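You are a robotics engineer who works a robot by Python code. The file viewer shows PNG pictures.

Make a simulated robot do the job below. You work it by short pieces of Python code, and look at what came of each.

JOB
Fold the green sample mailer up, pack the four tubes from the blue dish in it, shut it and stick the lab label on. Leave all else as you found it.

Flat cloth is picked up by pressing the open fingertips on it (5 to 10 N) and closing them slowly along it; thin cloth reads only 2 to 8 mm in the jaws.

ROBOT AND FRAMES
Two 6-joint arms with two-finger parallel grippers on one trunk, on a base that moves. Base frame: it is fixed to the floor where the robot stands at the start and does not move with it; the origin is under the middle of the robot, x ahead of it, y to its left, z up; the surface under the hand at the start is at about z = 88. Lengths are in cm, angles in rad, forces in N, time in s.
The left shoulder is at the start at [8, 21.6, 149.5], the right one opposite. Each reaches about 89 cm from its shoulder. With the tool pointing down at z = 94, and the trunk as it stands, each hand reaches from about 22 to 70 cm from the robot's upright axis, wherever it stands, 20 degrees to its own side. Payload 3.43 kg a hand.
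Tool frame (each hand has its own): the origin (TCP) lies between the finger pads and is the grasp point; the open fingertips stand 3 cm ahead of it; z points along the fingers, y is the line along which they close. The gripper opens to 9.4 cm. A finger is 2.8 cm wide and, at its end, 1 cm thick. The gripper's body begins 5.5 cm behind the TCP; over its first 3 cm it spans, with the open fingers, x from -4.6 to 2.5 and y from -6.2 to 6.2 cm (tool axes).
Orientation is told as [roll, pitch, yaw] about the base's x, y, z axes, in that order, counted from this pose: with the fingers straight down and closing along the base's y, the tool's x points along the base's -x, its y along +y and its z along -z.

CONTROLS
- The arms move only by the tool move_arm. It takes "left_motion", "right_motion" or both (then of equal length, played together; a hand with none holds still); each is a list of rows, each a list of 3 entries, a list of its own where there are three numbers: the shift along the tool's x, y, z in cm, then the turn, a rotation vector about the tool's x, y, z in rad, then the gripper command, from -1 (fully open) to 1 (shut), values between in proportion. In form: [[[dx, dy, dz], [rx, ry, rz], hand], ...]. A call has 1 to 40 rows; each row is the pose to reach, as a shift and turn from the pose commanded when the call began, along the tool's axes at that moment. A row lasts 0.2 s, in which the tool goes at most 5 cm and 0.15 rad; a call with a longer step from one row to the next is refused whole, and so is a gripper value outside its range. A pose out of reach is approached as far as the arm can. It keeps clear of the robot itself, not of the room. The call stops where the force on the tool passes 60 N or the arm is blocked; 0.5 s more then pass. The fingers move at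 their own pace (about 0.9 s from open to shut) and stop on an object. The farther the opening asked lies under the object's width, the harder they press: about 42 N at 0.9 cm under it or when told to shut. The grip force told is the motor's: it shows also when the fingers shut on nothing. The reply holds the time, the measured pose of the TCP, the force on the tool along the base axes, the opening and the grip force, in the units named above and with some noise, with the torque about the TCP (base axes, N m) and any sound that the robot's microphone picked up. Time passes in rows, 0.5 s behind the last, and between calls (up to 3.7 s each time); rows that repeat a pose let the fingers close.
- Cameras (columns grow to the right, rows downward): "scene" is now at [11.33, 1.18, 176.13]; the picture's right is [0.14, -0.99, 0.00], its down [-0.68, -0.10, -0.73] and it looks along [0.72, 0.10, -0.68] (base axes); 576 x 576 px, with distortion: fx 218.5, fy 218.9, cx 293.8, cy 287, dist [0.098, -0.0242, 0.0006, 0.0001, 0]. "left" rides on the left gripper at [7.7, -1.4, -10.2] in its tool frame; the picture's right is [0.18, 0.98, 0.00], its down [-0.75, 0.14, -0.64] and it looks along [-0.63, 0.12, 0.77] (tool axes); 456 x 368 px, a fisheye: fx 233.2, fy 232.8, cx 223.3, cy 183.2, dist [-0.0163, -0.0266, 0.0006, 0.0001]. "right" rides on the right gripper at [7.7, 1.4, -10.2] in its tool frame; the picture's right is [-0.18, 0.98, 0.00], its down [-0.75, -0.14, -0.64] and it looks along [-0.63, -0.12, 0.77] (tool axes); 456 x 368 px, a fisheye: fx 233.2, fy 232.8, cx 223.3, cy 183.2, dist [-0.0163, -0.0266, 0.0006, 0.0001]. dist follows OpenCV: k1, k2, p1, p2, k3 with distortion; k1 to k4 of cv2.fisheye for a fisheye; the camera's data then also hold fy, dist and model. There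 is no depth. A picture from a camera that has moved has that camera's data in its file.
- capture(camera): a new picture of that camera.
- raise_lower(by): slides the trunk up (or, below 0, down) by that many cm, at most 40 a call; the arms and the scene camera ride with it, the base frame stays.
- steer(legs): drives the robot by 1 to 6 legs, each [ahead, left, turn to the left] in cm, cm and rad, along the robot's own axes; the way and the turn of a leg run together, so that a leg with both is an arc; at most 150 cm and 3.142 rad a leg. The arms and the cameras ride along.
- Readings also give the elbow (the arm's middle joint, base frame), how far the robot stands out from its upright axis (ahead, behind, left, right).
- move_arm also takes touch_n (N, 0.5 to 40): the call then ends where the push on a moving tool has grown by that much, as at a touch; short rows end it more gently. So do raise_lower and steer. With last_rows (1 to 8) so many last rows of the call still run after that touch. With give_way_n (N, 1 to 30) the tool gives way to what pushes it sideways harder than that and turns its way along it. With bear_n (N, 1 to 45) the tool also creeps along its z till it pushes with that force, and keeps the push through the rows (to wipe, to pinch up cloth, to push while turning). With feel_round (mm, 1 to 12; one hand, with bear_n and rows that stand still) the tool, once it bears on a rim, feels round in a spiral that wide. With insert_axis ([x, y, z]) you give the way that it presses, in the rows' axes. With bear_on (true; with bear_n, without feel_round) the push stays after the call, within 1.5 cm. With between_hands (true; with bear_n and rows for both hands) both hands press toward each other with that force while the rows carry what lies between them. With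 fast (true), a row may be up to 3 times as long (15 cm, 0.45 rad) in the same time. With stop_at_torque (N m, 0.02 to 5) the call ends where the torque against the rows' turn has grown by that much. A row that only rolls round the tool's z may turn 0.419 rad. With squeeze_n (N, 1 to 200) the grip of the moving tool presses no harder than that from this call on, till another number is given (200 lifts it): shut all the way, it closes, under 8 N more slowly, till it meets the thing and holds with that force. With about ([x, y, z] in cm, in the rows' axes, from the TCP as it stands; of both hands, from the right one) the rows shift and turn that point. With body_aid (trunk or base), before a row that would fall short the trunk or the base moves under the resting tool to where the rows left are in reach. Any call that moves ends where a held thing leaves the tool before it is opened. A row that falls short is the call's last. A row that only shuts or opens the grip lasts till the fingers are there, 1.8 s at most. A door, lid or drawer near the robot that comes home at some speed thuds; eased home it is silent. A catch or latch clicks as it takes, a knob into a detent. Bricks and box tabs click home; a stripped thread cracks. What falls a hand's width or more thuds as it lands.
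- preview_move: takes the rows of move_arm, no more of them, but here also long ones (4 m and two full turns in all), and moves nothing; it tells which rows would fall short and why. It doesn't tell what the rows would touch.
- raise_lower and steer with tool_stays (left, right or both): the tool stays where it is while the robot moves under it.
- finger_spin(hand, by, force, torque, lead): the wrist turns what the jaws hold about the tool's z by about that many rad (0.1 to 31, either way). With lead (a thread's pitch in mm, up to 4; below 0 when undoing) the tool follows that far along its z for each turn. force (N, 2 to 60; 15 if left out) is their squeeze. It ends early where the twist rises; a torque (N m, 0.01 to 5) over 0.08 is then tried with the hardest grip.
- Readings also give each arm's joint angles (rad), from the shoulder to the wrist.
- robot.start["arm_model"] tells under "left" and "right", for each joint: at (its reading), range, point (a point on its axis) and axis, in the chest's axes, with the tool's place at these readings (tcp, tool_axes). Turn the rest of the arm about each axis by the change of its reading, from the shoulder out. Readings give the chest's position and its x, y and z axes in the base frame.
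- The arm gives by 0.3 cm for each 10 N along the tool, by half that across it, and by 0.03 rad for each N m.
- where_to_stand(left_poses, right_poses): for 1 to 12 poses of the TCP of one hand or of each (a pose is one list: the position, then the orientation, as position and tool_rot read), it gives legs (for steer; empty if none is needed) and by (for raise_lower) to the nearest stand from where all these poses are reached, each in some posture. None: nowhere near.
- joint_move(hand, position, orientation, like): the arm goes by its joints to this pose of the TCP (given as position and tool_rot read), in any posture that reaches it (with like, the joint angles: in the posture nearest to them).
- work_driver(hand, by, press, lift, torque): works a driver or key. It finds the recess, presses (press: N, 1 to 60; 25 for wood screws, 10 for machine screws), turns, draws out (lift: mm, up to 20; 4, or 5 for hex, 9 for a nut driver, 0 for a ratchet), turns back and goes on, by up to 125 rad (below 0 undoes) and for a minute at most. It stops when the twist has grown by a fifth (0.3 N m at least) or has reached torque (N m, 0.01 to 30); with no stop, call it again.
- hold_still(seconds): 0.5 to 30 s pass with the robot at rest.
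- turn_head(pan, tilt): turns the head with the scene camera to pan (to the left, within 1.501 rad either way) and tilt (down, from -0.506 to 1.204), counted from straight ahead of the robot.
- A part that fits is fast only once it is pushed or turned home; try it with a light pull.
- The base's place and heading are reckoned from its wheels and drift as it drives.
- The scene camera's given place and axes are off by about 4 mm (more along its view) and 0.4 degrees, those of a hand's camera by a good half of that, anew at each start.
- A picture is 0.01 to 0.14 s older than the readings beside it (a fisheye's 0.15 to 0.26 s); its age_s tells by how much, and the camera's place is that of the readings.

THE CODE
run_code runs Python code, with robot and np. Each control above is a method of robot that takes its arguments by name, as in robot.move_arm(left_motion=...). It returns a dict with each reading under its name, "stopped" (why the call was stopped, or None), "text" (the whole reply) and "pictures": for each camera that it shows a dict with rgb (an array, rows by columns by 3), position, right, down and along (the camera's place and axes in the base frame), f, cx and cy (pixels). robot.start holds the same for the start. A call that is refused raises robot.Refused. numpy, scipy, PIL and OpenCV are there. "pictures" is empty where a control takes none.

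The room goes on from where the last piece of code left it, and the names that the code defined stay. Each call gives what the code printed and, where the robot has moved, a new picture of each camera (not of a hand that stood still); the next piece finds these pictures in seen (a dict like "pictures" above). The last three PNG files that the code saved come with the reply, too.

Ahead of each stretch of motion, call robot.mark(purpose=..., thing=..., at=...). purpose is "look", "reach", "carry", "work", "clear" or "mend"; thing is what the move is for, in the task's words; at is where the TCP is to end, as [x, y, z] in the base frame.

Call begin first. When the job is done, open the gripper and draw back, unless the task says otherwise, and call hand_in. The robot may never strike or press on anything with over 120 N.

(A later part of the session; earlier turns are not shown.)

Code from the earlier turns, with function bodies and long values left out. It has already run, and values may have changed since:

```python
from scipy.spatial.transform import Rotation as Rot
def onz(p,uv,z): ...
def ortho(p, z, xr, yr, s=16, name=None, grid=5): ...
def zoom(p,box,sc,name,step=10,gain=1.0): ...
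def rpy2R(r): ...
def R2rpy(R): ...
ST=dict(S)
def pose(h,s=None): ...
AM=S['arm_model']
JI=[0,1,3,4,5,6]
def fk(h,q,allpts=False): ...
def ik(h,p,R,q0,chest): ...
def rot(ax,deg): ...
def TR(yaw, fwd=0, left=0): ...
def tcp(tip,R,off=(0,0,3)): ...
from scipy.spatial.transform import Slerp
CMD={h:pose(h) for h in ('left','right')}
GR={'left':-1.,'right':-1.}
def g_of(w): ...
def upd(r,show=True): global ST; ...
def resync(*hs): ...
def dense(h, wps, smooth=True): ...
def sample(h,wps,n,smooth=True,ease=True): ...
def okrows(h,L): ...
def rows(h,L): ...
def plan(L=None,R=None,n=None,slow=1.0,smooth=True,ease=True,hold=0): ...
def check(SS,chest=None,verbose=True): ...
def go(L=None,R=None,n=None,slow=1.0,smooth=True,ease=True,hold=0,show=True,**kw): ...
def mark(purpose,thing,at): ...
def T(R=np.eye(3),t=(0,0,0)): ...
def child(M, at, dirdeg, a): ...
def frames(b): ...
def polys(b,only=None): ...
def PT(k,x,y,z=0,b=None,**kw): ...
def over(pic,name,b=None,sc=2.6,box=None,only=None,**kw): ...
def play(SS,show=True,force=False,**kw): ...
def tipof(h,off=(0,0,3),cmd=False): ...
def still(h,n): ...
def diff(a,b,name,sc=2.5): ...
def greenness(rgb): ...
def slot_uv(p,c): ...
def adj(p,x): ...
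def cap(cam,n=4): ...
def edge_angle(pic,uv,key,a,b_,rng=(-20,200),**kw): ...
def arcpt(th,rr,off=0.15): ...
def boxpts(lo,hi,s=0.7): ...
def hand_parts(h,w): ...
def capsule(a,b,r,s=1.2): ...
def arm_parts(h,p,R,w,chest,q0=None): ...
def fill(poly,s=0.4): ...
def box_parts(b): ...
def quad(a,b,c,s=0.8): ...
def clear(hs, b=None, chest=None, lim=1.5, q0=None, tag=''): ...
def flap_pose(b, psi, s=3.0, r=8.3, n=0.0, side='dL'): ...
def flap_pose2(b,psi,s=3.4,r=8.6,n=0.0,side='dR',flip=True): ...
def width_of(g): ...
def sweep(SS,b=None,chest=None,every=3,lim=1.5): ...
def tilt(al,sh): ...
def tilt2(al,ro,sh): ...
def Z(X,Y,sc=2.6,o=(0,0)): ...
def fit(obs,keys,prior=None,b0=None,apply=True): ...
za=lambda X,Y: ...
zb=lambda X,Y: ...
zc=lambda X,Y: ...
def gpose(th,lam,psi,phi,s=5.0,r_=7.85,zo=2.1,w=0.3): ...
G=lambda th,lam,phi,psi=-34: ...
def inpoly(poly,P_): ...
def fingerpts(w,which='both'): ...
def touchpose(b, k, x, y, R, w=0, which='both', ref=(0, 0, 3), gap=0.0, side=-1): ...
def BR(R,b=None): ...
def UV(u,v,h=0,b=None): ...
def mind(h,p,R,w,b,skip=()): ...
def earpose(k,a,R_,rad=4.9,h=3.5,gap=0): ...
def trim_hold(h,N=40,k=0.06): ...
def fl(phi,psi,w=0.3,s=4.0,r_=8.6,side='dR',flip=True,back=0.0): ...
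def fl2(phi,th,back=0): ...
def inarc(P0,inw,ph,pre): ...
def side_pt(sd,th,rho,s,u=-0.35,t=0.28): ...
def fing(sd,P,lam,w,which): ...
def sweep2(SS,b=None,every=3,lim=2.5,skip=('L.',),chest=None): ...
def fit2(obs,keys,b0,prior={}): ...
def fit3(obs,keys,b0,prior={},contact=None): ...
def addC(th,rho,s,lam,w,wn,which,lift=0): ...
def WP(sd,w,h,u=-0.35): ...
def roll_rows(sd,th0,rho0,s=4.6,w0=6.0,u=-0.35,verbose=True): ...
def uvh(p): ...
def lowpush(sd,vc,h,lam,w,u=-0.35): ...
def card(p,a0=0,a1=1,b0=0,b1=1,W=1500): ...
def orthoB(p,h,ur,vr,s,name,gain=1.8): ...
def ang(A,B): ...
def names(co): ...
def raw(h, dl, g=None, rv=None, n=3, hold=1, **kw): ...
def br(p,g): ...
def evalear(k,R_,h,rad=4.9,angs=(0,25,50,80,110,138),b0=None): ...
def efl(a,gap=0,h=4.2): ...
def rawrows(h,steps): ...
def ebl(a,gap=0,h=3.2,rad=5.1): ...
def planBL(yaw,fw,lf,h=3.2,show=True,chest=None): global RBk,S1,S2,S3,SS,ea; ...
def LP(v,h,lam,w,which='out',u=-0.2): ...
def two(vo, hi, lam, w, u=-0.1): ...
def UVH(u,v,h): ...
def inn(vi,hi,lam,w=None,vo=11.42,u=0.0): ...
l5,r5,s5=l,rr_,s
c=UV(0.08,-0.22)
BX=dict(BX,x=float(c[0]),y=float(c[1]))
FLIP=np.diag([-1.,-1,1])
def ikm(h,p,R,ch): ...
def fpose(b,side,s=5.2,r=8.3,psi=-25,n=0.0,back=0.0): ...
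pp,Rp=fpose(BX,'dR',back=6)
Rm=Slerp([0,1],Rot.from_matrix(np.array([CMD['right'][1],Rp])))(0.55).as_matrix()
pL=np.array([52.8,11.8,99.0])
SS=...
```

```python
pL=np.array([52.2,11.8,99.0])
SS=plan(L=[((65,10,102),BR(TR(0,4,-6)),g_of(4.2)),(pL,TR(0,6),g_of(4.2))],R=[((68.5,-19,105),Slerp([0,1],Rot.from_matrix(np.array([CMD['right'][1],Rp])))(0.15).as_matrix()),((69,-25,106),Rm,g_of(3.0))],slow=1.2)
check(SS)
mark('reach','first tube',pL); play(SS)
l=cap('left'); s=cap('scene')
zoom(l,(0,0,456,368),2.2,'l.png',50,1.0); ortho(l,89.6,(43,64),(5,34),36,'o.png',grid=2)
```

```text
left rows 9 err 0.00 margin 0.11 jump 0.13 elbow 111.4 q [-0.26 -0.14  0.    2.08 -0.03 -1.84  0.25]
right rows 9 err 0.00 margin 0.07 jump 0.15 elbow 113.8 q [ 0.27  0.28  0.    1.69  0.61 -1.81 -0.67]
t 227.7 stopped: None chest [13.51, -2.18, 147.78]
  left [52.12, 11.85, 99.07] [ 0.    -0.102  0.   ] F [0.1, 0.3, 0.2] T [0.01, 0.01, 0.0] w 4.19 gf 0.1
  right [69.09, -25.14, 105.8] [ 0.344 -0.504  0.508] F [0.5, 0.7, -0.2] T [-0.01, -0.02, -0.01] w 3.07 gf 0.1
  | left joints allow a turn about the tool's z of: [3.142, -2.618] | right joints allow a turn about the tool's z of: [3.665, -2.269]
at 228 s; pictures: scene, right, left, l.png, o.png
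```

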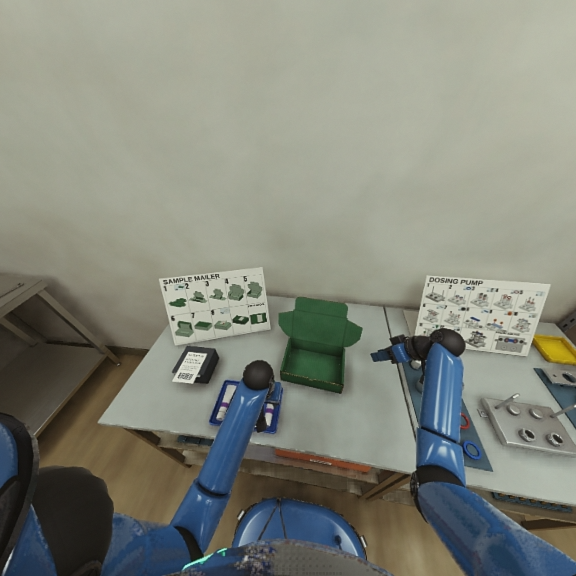

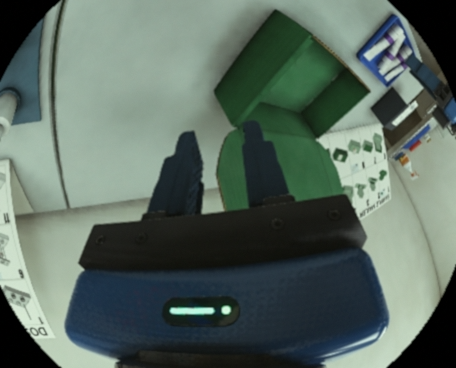

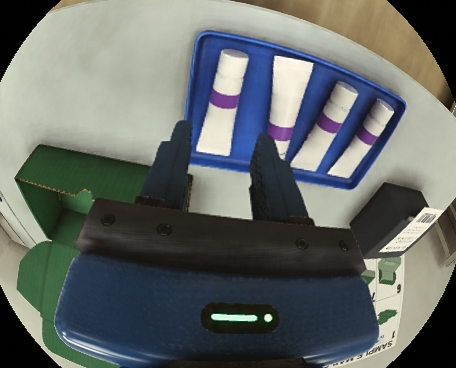

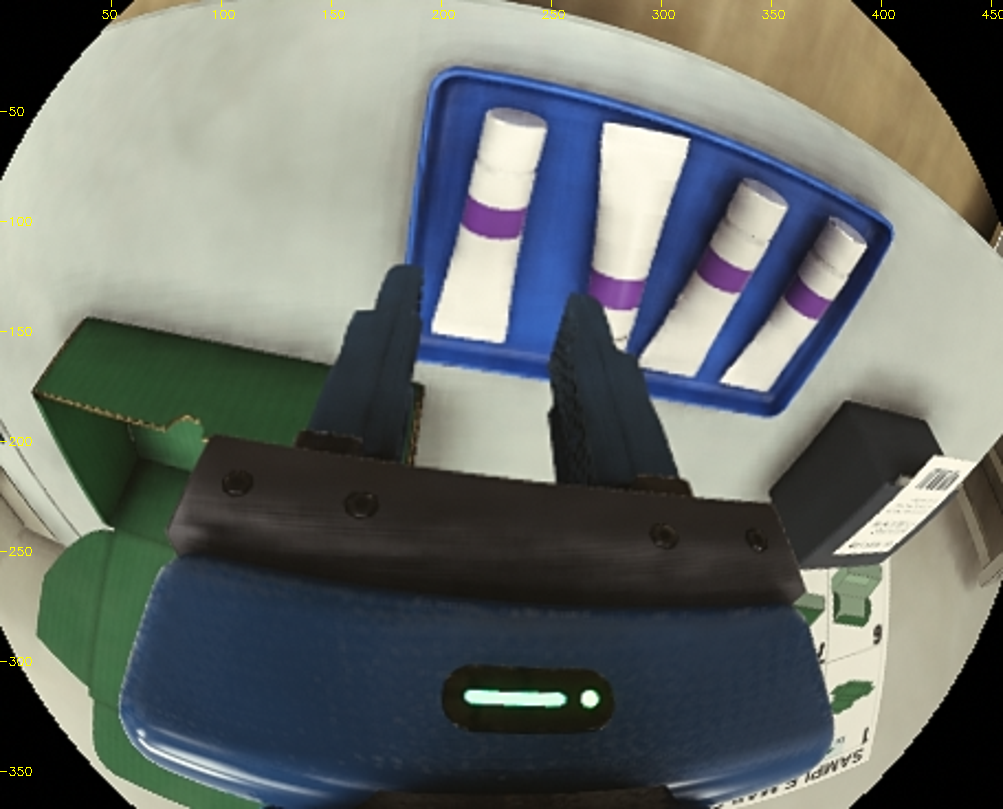

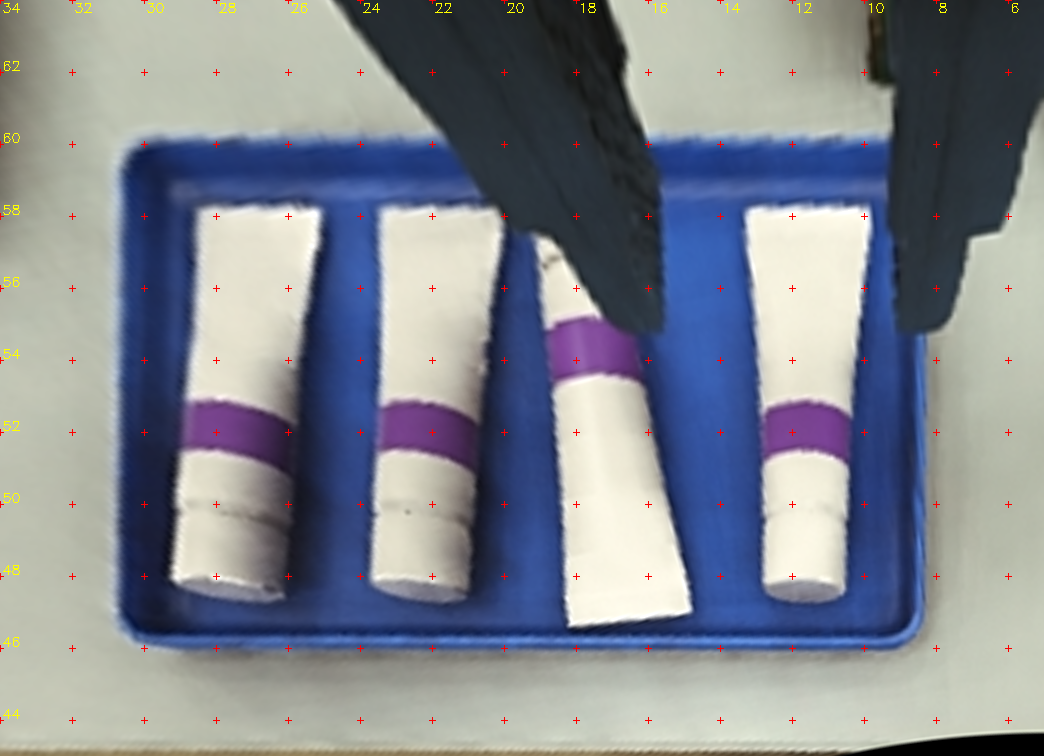

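```python
TUB={1:((52.1,11.68),-0.4,0.0),2:((54.2,17.42),6.8,1.5),3:((52.1,22.1),-3.2,0.0),4:((52.1,27.3),-4.2,0.0)}
def tgrasp(k,z=88.75):
    (x,y),yw,_=TUB[k]; R=rot('z',yw)@TR(0,6); return tcp((x,y,z),R),R
p,R=tgrasp(1); p=p+[0,0.1,0]
mark('reach','first tube',p)
go(L=[(p+[0,0,2.6],R,g_of(3.4))],slow=1.5)
r=go(L=[(p,R,g_of(3.4))],n=4,touch_n=6)
l=cap('left',2); zoom(l,(130,40,330,220),4,'l.png',20,1.0)
```

```text
t 228.6 stopped: None chest [13.5, -2.21, 147.78]
  left [51.55, 11.75, 94.47] [-0.001 -0.101 -0.009] F [0.0, 0.5, 0.0] T [0.0, 0.0, 0.03] w 3.4 gf 0.0
  right [69.09, -25.17, 105.8] [ 0.344 -0.502  0.508] F [0.0, 0.3, 0.1] T [-0.02, 0.0, 0.01] w 3.07 gf 0.1
  | left joints allow a turn about the tool's z of: [3.142, -2.618]
t 230.0 stopped: None chest [13.5, -2.19, 147.78]
  left [51.69, 11.62, 91.76] [-0.001 -0.099 -0.007] F [-1.3, -0.8, -0.9] T [-0.01, -0.01, -0.01] w 3.4 gf 0.1
  right [69.09, -25.16, 105.8] [ 0.344 -0.502  0.508] F [-0.2, 0.6, -0.5] T [0.0, -0.03, 0.0] w 3.07 gf 0.1
  | left joints allow a turn about the tool's z of: [3.142, -2.618]
at 230 s; pictures: scene, left, l.png
```

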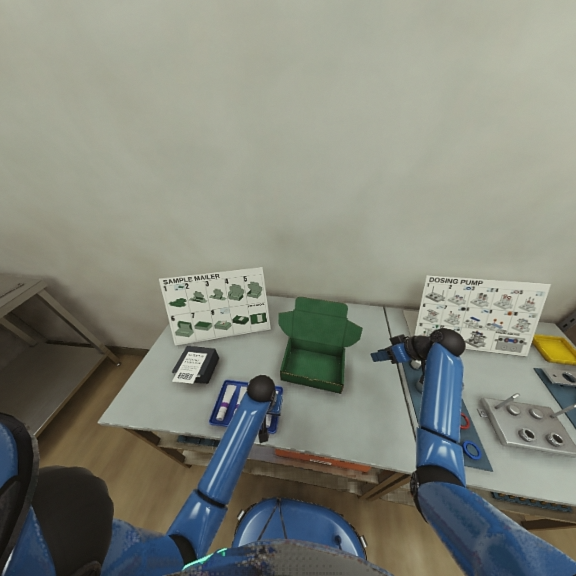

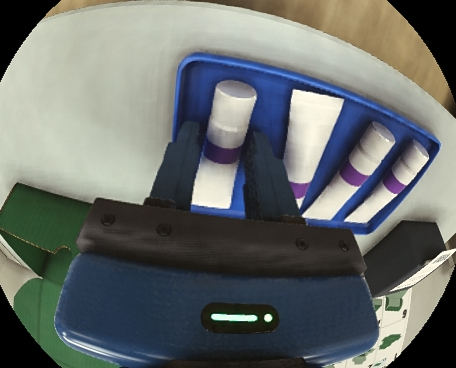

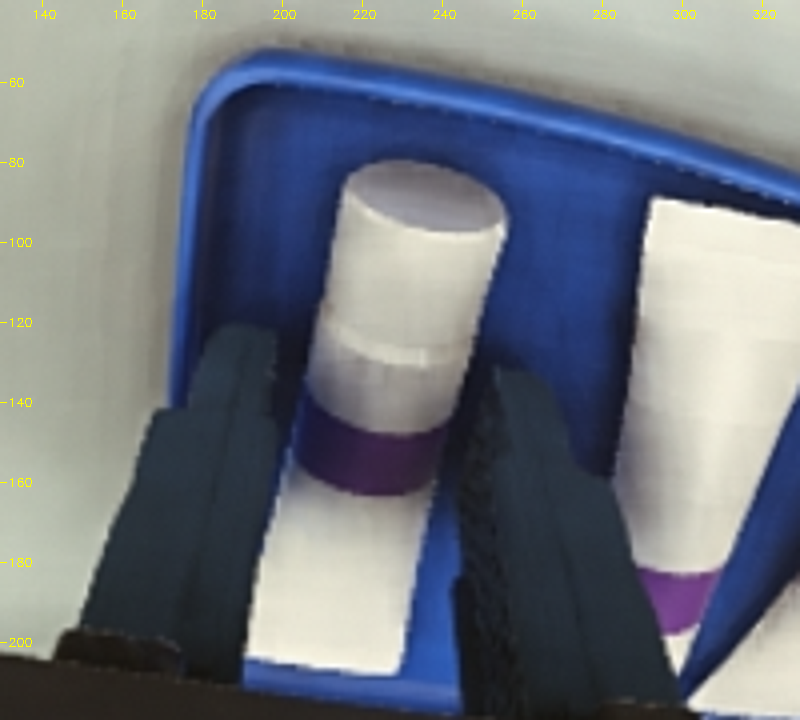

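```python
def shut(h,sq,n=1,g=1.0):
    r=robot.move_arm(**{h+'_motion':[[[0,0,0],[0,0,0],g]]*n},squeeze_n=sq); upd(r); GR[h]=g; return r
SLOT={1:-6.6,2:-2.2,3:2.2,4:6.6}
def tplace(k,dz=0.05):
    R=BR(TR(0,6)); t=UV(TUB[k][2],SLOT[k],0); t[2]=88.75+dz; return tcp(t,R),R
def carry(k,stop=3.0):
    p0,R0_=CMD['left']; p,R=tplace(k)
    d=(p-p0); d[2]=0
    W=[(p0+[0,0,4.5],R0_),(np.r_[p0[:2]+0.12*d[:2],100.6],None),(np.r_[p0[:2]+0.5*d[:2],102.0],R),(np.r_[p0[:2]+0.93*d[:2],100.8],R),(p+[0,0,6.5],R),(p+[0,0,stop],R)]
    return plan(L=W,slow=1.5),p,R
r=shut('left',10)
assert 1.8<r['left_width']<3.0
SS,p,R=carry(1,stop=0)
check(SS); sweep2(SS,BX,2,2.0,skip=())
for a,b,g in SS['left']: print(uvh(a+b[:,2]*2.2),end=' ')
```

```text
t 230.9 stopped: None chest [13.5, -2.19, 147.78]
  left [51.71, 11.61, 91.81] [ 0.001 -0.099 -0.007] F [0.5, 0.2, -0.2] T [-0.04, -0.03, 0.0] w 2.74 gf 9.6
  right [69.09, -25.16, 105.81] [ 0.344 -0.502  0.508] F [0.1, -0.9, 0.0] T [0.03, -0.01, 0.0] w 3.07 gf 0.1
  | left joints allow a turn about the tool's z of: [3.142, -2.618]
left rows 14 err 0.00 margin 0.10 jump 0.18 elbow 111.4 q [-0.55  0.55  0.    0.93 -0.05 -1.39  0.48]
0 L e0.0 m0.37; R e0.0 m0.20; L.f+/table 1.5; L.f+/dish 0.1; L.f-/table 1.5; L.f-/dish 0.1
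2 L e0.0 m0.18; R e0.0 m0.20
4 L e0.0 m0.10; R e0.0 m0.20
6 L e0.0 m0.12; R e0.0 m0.20
8 L e0.0 m0.21; R e0.0 m0.20
10 L e0.0 m0.39; R e0.0 m0.20; L.body/R.f+ 7.1
12 L e0.0 m0.58; R e0.0 m0.20; L.f+/table 1.6; L.f+/base 1.5; L.f-/table 1.6; L.f-/base 1.5; L.body/R.f+ 7.0
13 L e0.0 m0.62; R e0.0 m0.20; L.f+/table 0.7; L.f+/base 0.5; L.f-/table 0.7; L.f-/base 0.5; L.body/sR 1.9; L.body/iR 1.9; L.body/R.f+ 7.0
[-18.82  12.54   2.19] [-18.82  12.54   4.8 ] [-18.18  11.89   8.09] [-16.34  10.02  10.24] [-14.16   7.78  10.96] [-11.6    5.16  11.4 ] [-9.09  2.59 11.53] [-6.52 -0.03 11.4 ] [-3.96 -2.65 11.05] [-1.77 -4.88 10.48] [-0.12 -6.56  8.19] [-0.08 -6.6   4.97] [-0.08 -6.6   2.28] [-0.08 -6.6   1.32]
at 231 s; pictures: scene, left
```

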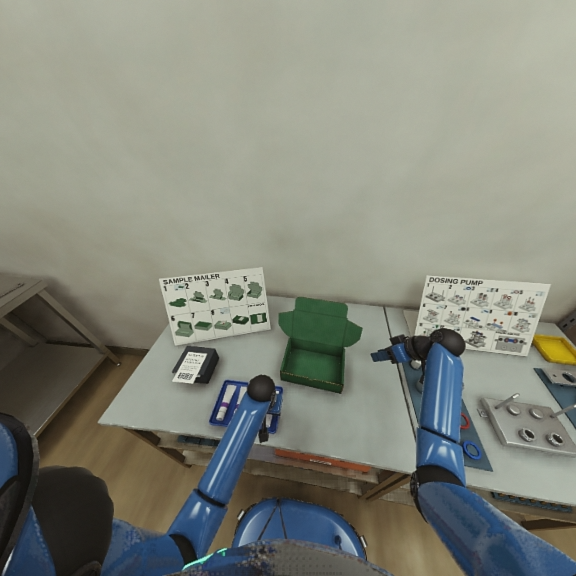

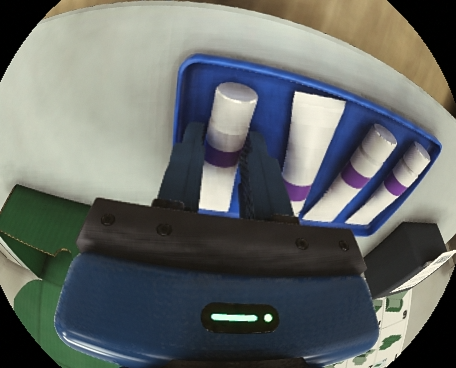

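```python
mark('carry','first tube',p)
A={'left':SS['left'][:4]}; B={'left':SS['left'][4:]}
play(A)
l=cap('left',2); zoom(l,(130,40,330,220),4,'l.png',20,1.0)
```

```text
t 232.3 stopped: None chest [13.49, -2.19, 147.78]
  left [53.61, 9.29, 100.82] [ 0.001 -0.099 -0.007] F [0.1, -0.2, -0.4] T [0.01, 0.02, 0.02] w 2.7 gf 8.3
  right [69.08, -25.16, 105.81] [ 0.344 -0.502  0.508] F [-0.4, 0.1, 0.8] T [0.0, 0.01, 0.03] w 3.07 gf 0.0
  | left joints allow a turn about the tool's z of: [3.316, -2.618]
at 232 s; pictures: scene, left, l.png
```

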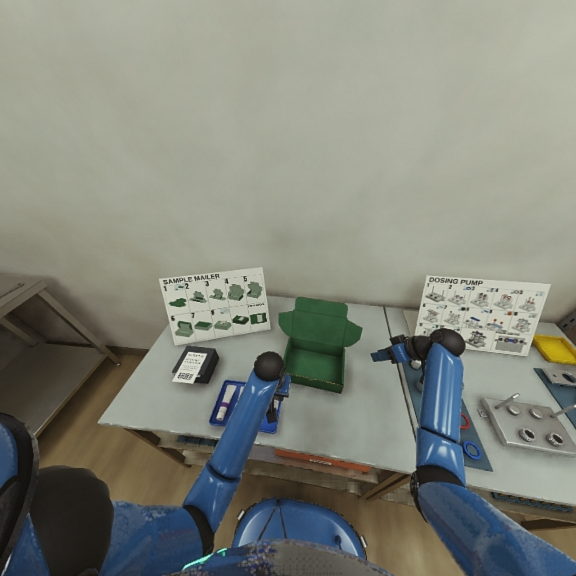

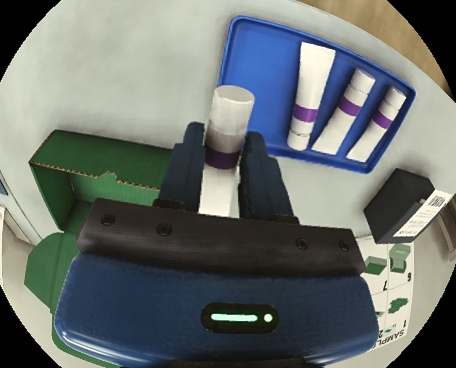

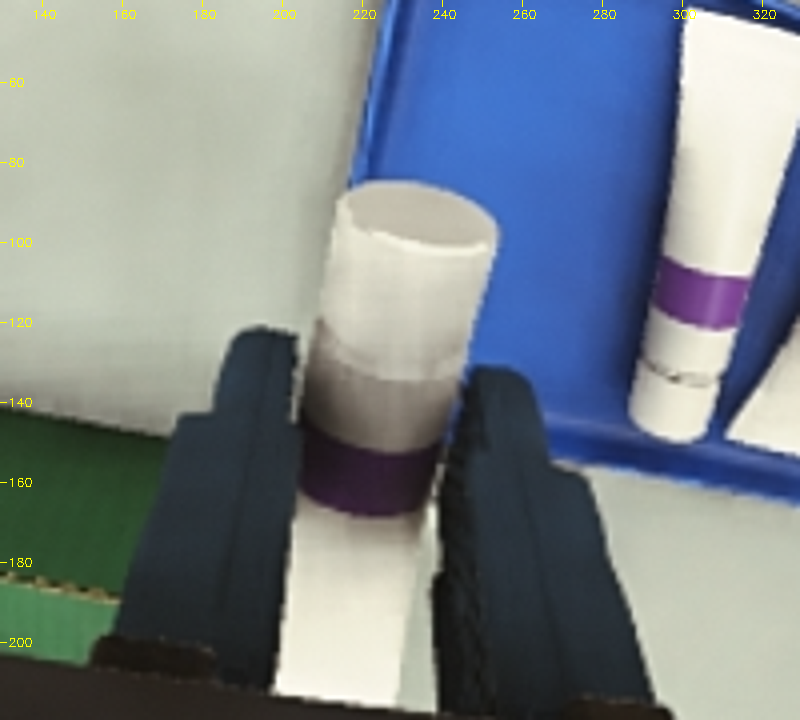

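```python
p,R=tplace(1,dz=0.12)
Bs=B['left'][:-3]+[(p+[0,0,d],R,1.0) for d in (4.2,2.0,0.7,0.15,0)]
play({'left':Bs})
l=cap('left',2); zoom(l,(100,20,360,220),3.5,'l.png',20,1.5)
```

```text
t 235.2 stopped: None chest [13.48, -2.18, 147.78]
  left [69.05, -8.7, 91.84] [ 0.    -0.103 -0.082] F [1.3, -0.7, -0.8] T [-0.01, 0.03, 0.02] w 2.7 gf 8.0
  right [69.08, -25.15, 105.81] [ 0.344 -0.502  0.508] F [0.0, -0.8, 0.7] T [-0.02, -0.01, 0.01] w 3.07 gf 0.0
  | left joints allow a turn about the tool's z of: [3.491, -2.443]
at 235 s; pictures: scene, left, l.png
```

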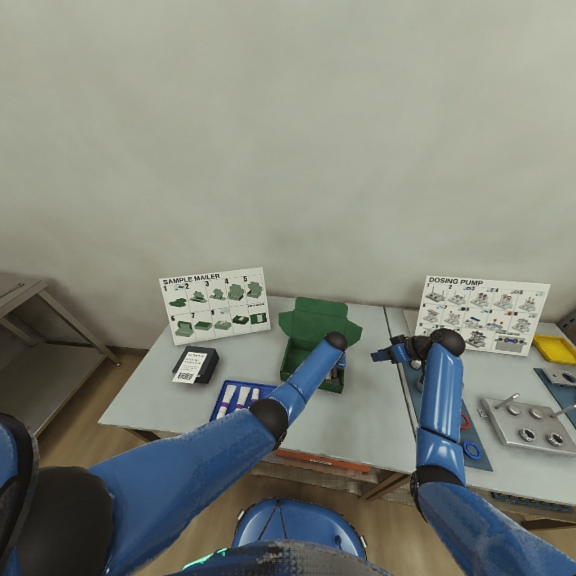

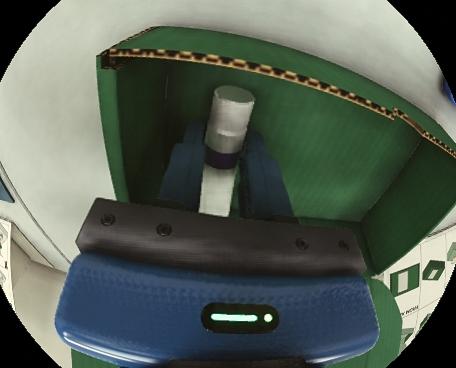

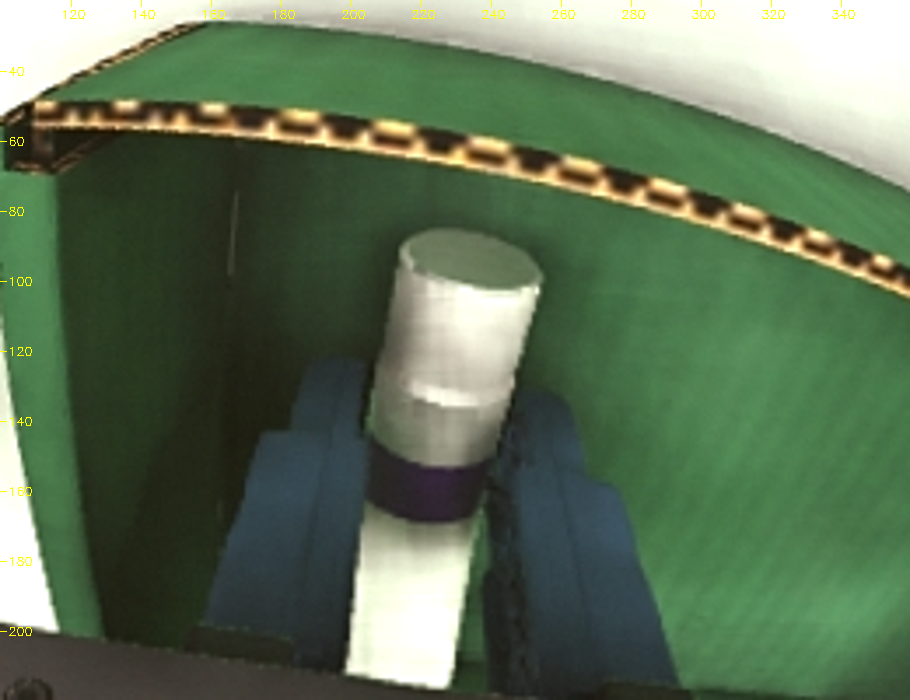

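```python
def nexttube(k,dy=0.0,w=3.5):
    p0,R0_=CMD['left']; p,R=tgrasp(k); p=p+[0,dy,0]; g=g_of(w); d=p-p0
    rel_=[(p0,R0_,g)]*3
    old=GR['left']; GR['left']=g
    W=[(p0+[0,0,5],R0_),(np.r_[p0[:2]+0.1*d[:2],100.0],None),(np.r_[p0[:2]+0.5*d[:2],101.0],None),(np.r_[p0[:2]+0.92*d[:2],99.0],R),(p+[0,0,4.5],R),(p+[0,0,2.6],R)]
    SS=plan(L=W,slow=1.3); GR['left']=old
    SS['left']=rel_+SS['left']; return SS,p,R
TUB[2]=((54.7,17.48),6.8,2.0); TUB[3]=((51.6,22.12),-3.2,-0.5); TUB[4]=((51.6,27.35),-4.2,-0.5)
SS,p,R=nexttube(2,dy=-0.25,w=3.5)
check(SS); sweep2(SS,BX,2,1.5,skip=())
mark('clear','first tube',SS['left'][7][0])
play({'left':SS['left'][:3]},show=False)
mark('reach','second tube',p)
play({'left':SS['left'][3:]})
l=cap('left',2); ortho(l,89.6,(43,64),(5,34),30,'o.png',grid=2)
```

```text
left rows 15 err 0.00 margin 0.13 jump 0.19 elbow 111.4 q [-0.08 -0.13  0.    1.92 -0.02 -1.69  0.19]
0 L e0.0 m0.62; R e0.0 m0.20; L.f+/table 0.7; L.f+/base 0.6; L.f-/table 0.7; L.f-/base 0.6; L.f-/eFR 1.3; L.f-/eBR 1.3; L.f-/iR 0.6; L.body/R.f+ 7.0
2 L e0.0 m0.62; R e0.0 m0.20; L.f+/table 0.7; L.f+/base 0.6; L.f-/table 0.7; L.f-/base 0.6; L.f-/eFR 1.3; L.f-/eBR 1.3; L.f-/iR 0.6; L.body/R.f+ 7.0
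4 L e0.0 m0.48; R e0.0 m0.20; L.f-/iR 0.9; L.body/R.f+ 7.0
6 L e0.0 m0.26; R e0.0 m0.20
8 L e0.0 m0.16; R e0.0 m0.20
10 L e0.0 m0.13; R e0.0 m0.20
12 L e0.0 m0.20; R e0.0 m0.20
14 L e0.0 m0.32; R e0.0 m0.20; L.f+/dish 0.3; L.f-/dish 0.2
t 239.1 stopped: None chest [13.53, -2.21, 147.78]
  left [54.38, 17.16, 94.36] [ 0.002 -0.1    0.119] F [0.3, -0.7, -0.6] T [0.01, 0.02, 0.01] w 3.53 gf 0.0
  right [69.11, -25.18, 105.79] [ 0.344 -0.502  0.508] F [-1.2, 0.3, 0.1] T [-0.03, -0.01, 0.02] w 3.07 gf 0.0
  | left joints allow a turn about the tool's z of: [3.142, -2.793]
at 239 s; pictures: scene, left, o.png
```

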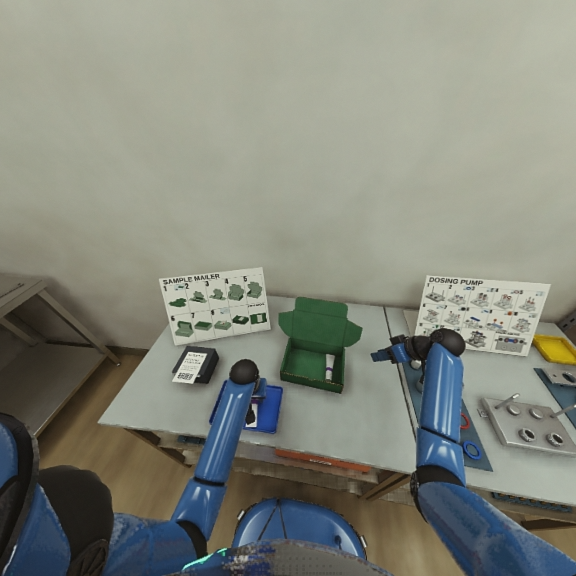

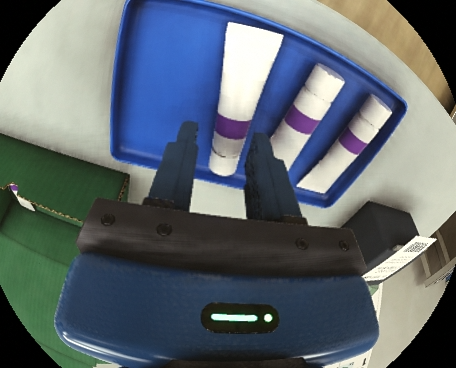

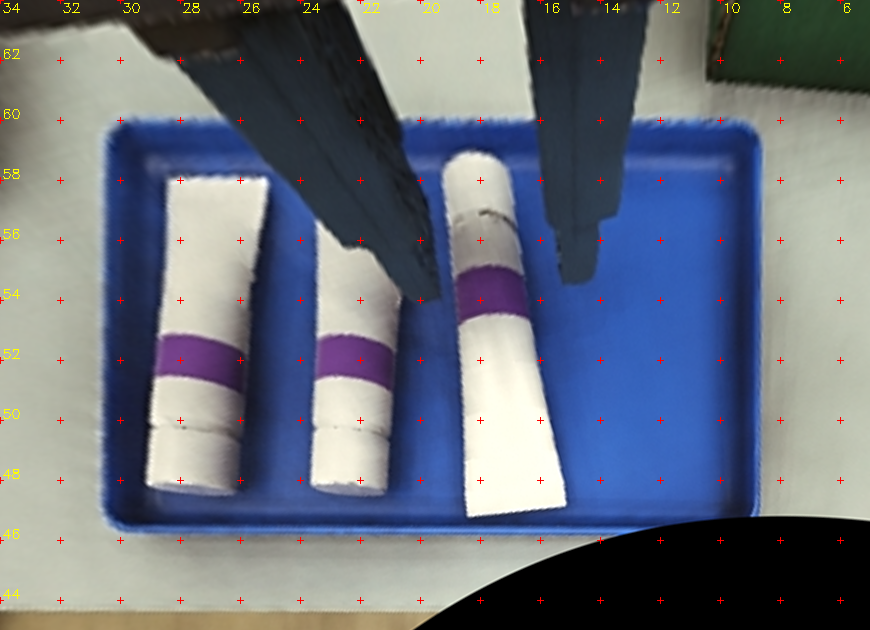

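```python
def pickplace(k,p,R,name):
    r=go(L=[(p,R,None)],n=4,touch_n=6,show=False)
    if r['stopped']: upd(r); return False
    r=shut('left',10)
    if not 1.9<r['left_width']<3.0: return False
    SS,pp,RR=carry(k,stop=0); pp,RR=tplace(k,dz=0.1)
    S=[w for w in SS['left'][:-4]]+[w for w in SS['left'][-4:] if w[0][2]>pp[2]+5.2]
    S=S+[(pp+[0,0,d],RR,1.0) for d in (4.2,2.0,0.7,0.15,0)]
    assert okrows('left',S)
    mark('carry',name,pp); r=play({'left':S}); return True
p=p+[0,0.24,0]
ok=pickplace(2,p,R,'second tube'); print(ok)
l=cap('left',2); zoom(l,(100,20,360,220),3.5,'l.png',20,1.5)
```

```text
t 241.7 stopped: None chest [13.48, -2.19, 147.78]
  left [54.32, 17.53, 91.83] [ 0.002 -0.099  0.119] F [-0.2, 0.3, 1.3] T [-0.01, 0.01, -0.01] w 2.69 gf 11.4
  right [69.08, -25.16, 105.81] [ 0.344 -0.502  0.508] F [0.6, -0.6, -0.7] T [-0.01, 0.05, 0.02] w 3.07 gf 0.0
  | left joints allow a turn about the tool's z of: [3.142, -2.793]
t 245.3 stopped: None chest [13.5, -2.18, 147.78]
  left [71.16, -4.49, 91.99] [-0.003 -0.102 -0.076] F [0.1, -0.1, -1.3] T [-0.03, -0.01, -0.01] w 2.69 gf 11.1
  right [69.09, -25.15, 105.8] [ 0.344 -0.502  0.508] F [0.4, -0.1, -0.7] T [-0.01, -0.01, -0.01] w 3.07 gf 0.1
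  | left joints allow a turn about the tool's z of: [3.316, -2.618]
True
at 245 s; pictures: scene, left, l.png
```

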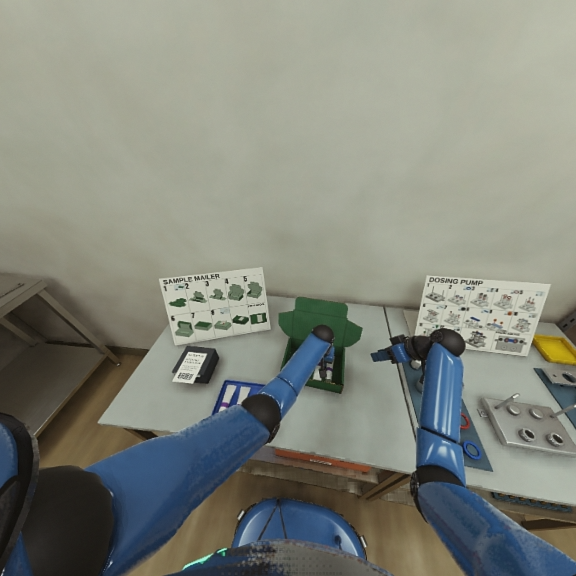

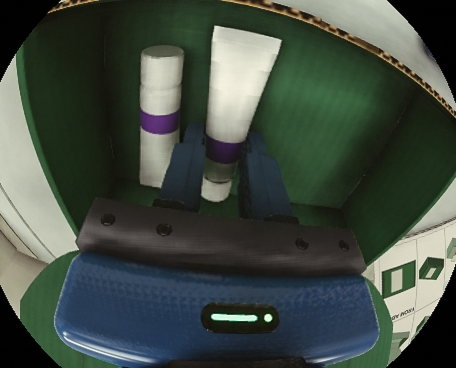

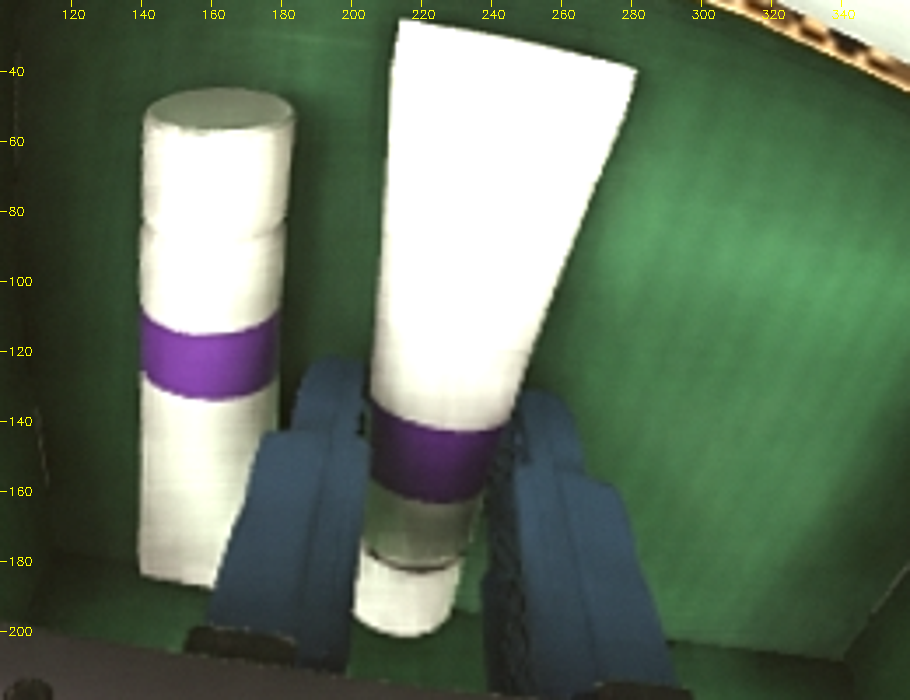

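```python
orthoB(l,0.8,(-8.5,9),(-12,12),36,'o.png',gain=1.2)
for n_,uv in [('T2 crimp',(214,25)),('T2 crimp',(281,40)),('T1 crimp',(140,184)),('T1 capfoot',(162,45)),('T2 cap top',(214,201))]:
    print(n_,[uvh(onz(l,uv,z)) for z in (88.5,89.4,90.5)])
```

```text
T2 crimp [array([-5.63, -4.12,  0.22]), array([-5.73, -4.08,  1.12]), array([-5.86, -4.04,  2.22])]
T2 crimp [array([-5.6 , -0.48,  0.22]), array([-5.71, -0.7 ,  1.12]), array([-5.84, -0.97,  2.22])]
T1 crimp [array([ 7.36, -8.28,  0.22]), array([ 6.35, -7.96,  1.12]), array([ 5.1 , -7.56,  2.22])]
T1 capfoot [array([-4.12, -6.75,  0.22]), array([-4.33, -6.53,  1.12]), array([-4.59, -6.26,  2.22])]
T2 cap top [array([ 8.14, -1.85,  0.22]), array([ 7.07, -1.97,  1.12]), array([ 5.76, -2.12,  2.22])]
at 245 s; pictures: o.png
```

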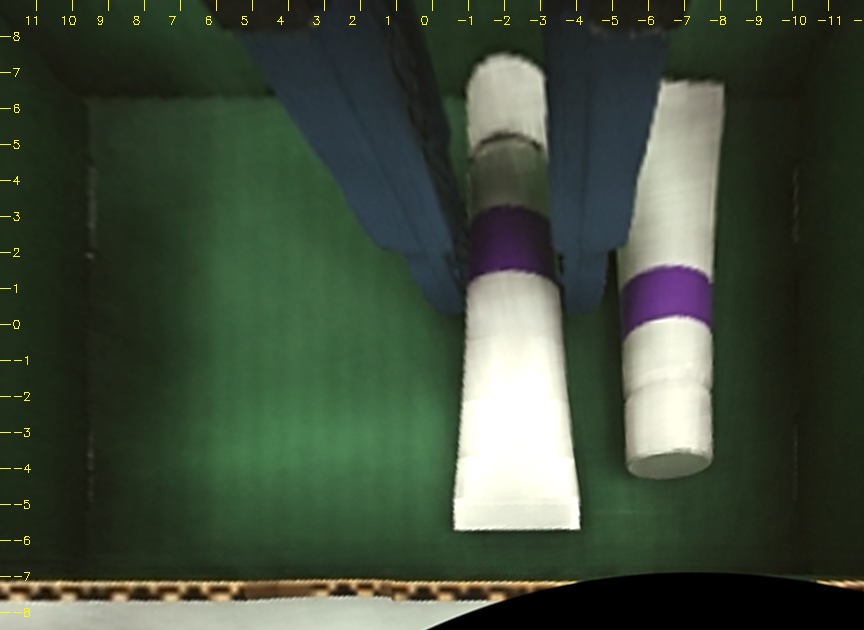

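```python
p0,R0_=CMD['left']; eu=UV(1,0)-UV(0,0); ev=UV(0,1)-UV(0,0); ez=np.array([0,0,1.])
pre=[(p0+eu*0.45,R0_,1.0),(p0+eu*0.8-ez*0.1,R0_,1.0)]
sv=CMD['left']; CMD['left']=(pre[-1][0],R0_)
TUB[3]=((51.6,22.25),-3.2,-0.7); TUB[4]=((51.6,27.35),-4.2,-0.7)
SS,p,R=nexttube(3,dy=0,w=3.5); CMD['left']=sv
mark('carry','second tube',pre[-1][0])
play({'left':pre+SS['left'][:3]},show=False)
mark('reach','third tube',p)
play({'left':SS['left'][3:]})
l=cap('left',2); ortho(l,89.5,(43,64),(5,34),30,'o.png',grid=2); print(tipof('left'))
```

```text
t 249.9 stopped: None chest [13.51, -2.19, 147.78]
  left [51.21, 22.42, 94.58] [-0.001 -0.108 -0.058] F [-0.3, 0.2, -0.4] T [0.02, 0.0, 0.02] w 3.48 gf 0.0
  right [69.1, -25.16, 105.8] [ 0.344 -0.502  0.508] F [0.7, -0.9, -0.3] T [0.02, -0.02, 0.0] w 3.07 gf 0.0
  | left joints allow a turn about the tool's z of: [2.793, -3.142]
[51.53265269 22.39826008 91.59748049]
at 250 s; pictures: scene, left, o.png
```

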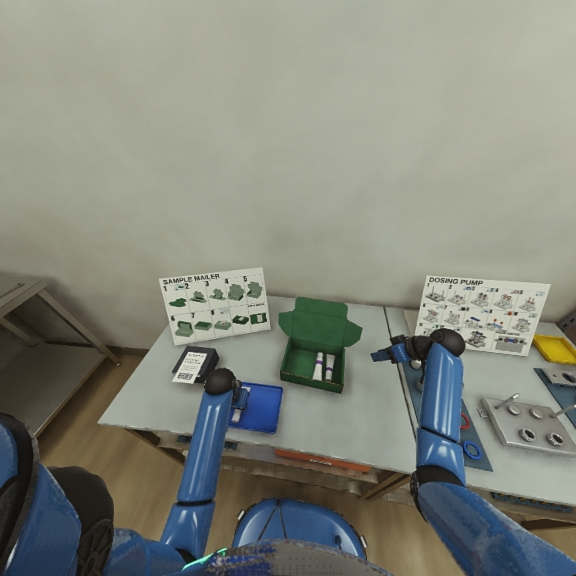

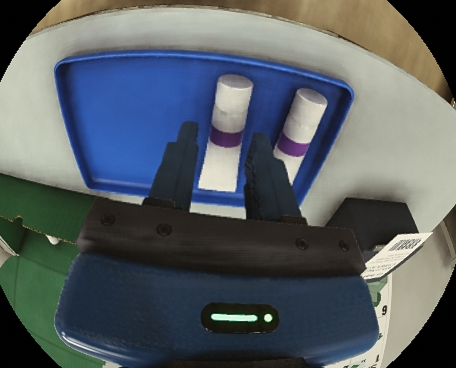

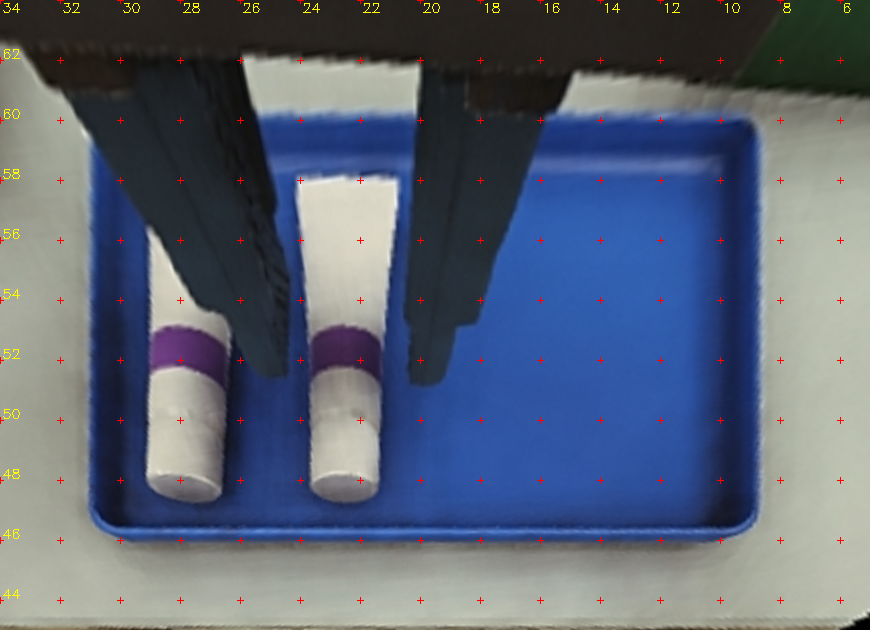

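```python
R=rot('z',-1.0)@TR(0,6); p=p+[0,0.12,0]
ok=pickplace(3,p,R,'third tube'); print(ok)
l=cap('left',2); orthoB(l,0.8,(-8.5,9),(-12,12),36,'o.png',gain=1.2)
```

```text
t 252.4 stopped: None chest [13.48, -2.2, 147.78]
  left [51.31, 22.39, 91.94] [-0.001 -0.104 -0.02 ] F [-0.9, -1.0, -0.5] T [-0.02, 0.0, 0.0] w 2.7 gf 10.3
  right [69.08, -25.17, 105.81] [ 0.344 -0.502  0.508] F [-0.1, -0.1, 0.0] T [0.02, 0.01, -0.01] w 3.07 gf 0.1
  | left joints allow a turn about the tool's z of: [2.793, -3.142]
t 256.1 stopped: None chest [13.51, -2.19, 147.78]
  left [68.71, 0.07, 91.9] [-0.001 -0.102 -0.079] F [-0.1, 0.5, -0.9] T [0.03, 0.0, 0.01] w 2.66 gf 9.3
  right [69.1, -25.16, 105.8] [ 0.344 -0.502  0.508] F [-0.2, 0.7, 0.0] T [0.01, -0.01, -0.04] w 3.07 gf 0.0
  | left joints allow a turn about the tool's z of: [3.316, -2.618]
True
at 256 s; pictures: scene, left, o.png
```

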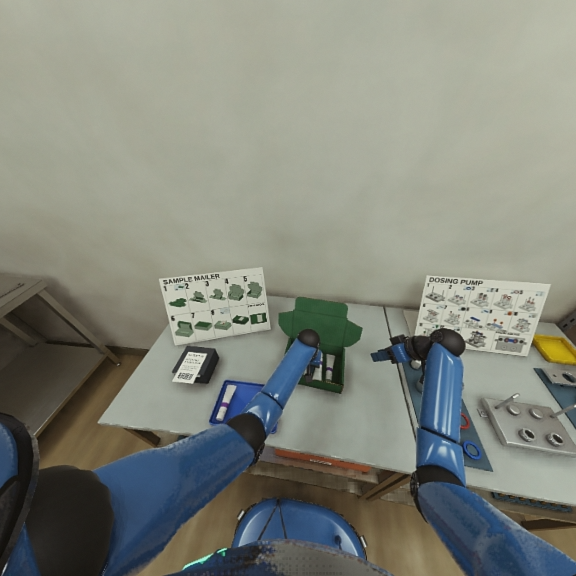

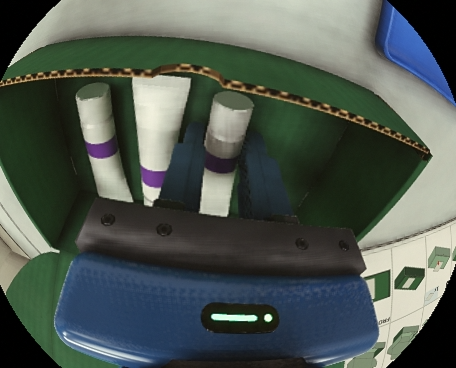

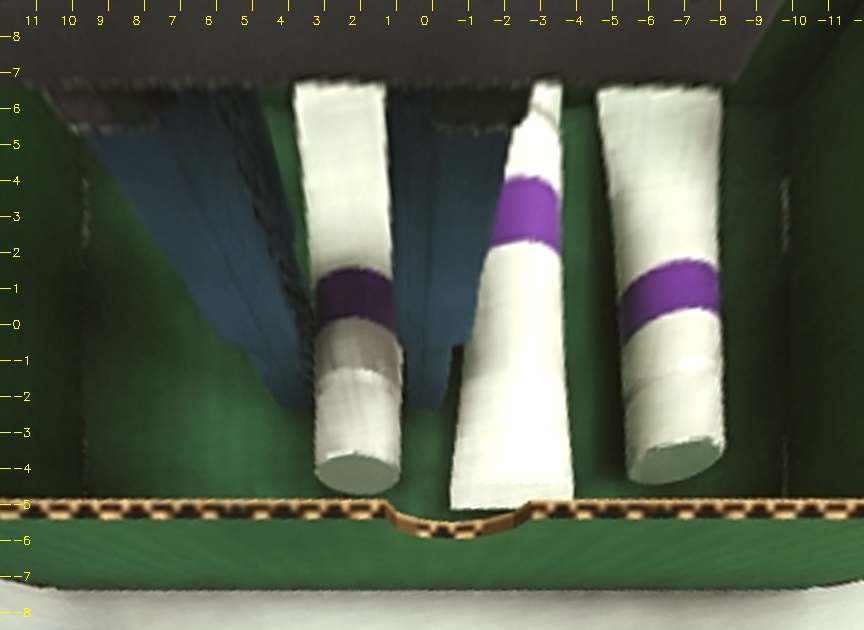

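```python
TUB[4]=((51.6,27.45),-3.0,-0.7)
SS,p,R=nexttube(4,dy=-0.15,w=3.4)
mark('clear','third tube',SS['left'][7][0])
play({'left':SS['left'][:3]},show=False)
mark('reach','fourth tube',p)
play({'left':SS['left'][3:]})
l=cap('left',2); ortho(l,89.5,(43,64),(18,34),40,'o.png',grid=1); print(tipof('left'),tipof('left',cmd=True))
```

```text
t 260.3 stopped: None chest [13.51, -2.21, 147.78]
  left [51.35, 27.18, 94.36] [-0.001 -0.106 -0.053] F [0.4, 0.2, 0.6] T [-0.01, 0.0, -0.02] w 3.34 gf 0.0
  right [69.1, -25.17, 105.8] [ 0.344 -0.502  0.508] F [-1.0, -0.5, -0.1] T [-0.03, 0.0, 0.02] w 3.07 gf 0.1
  | left joints allow a turn about the tool's z of: [2.618, -3.316]
[51.66680005 27.16018964 91.37683972] [51.6  27.3  91.35]
at 260 s; pictures: scene, left, o.png
```

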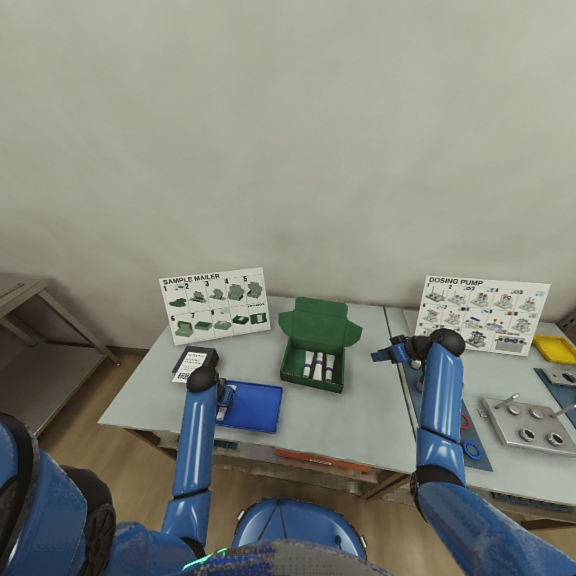

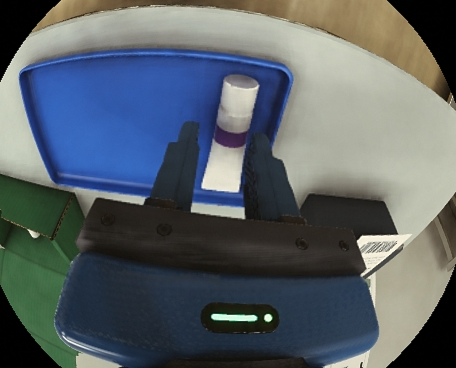

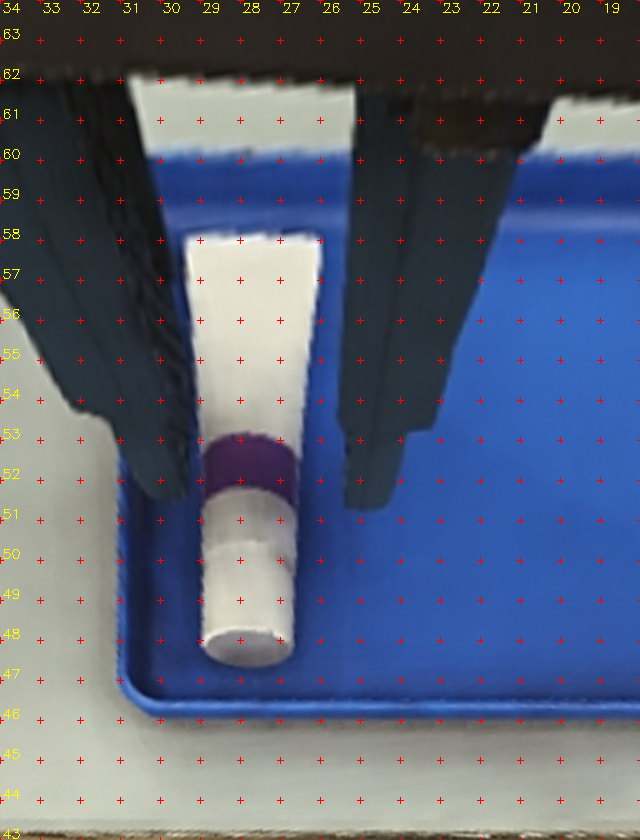

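```python
R=rot('z',-1.0)@TR(0,6); p=p+[0,0.42,0]
ok=pickplace(4,p,R,'fourth tube'); print(ok)
l=cap('left',2); orthoB(l,0.8,(-8.5,9),(-12,12),36,'o.png',gain=1.2)
```

```text
t 262.9 stopped: None chest [13.49, -2.19, 147.78]
  left [51.33, 27.78, 91.79] [-0.004 -0.102 -0.021] F [-0.1, 0.2, 0.2] T [0.01, 0.01, 0.02] w 2.72 gf 9.7
  right [69.09, -25.16, 105.81] [ 0.344 -0.502  0.508] F [-0.4, 0.1, -0.1] T [-0.01, -0.01, 0.0] w 3.07 gf 0.0
  | left joints allow a turn about the tool's z of: [2.618, -3.316]
t 266.8 stopped: None chest [13.5, -2.18, 147.78]
  left [69.22, 4.63, 91.75] [ 0.002 -0.101 -0.08 ] F [0.6, -0.3, -0.1] T [0.05, 0.0, -0.02] w 2.72 gf 9.4
  right [69.09, -25.16, 105.81] [ 0.344 -0.502  0.508] F [0.2, 0.6, -0.4] T [0.0, 0.02, 0.04] w 3.07 gf 0.0
  | left joints allow a turn about the tool's z of: [3.142, -2.793]
True
at 267 s; pictures: scene, left, o.png
```

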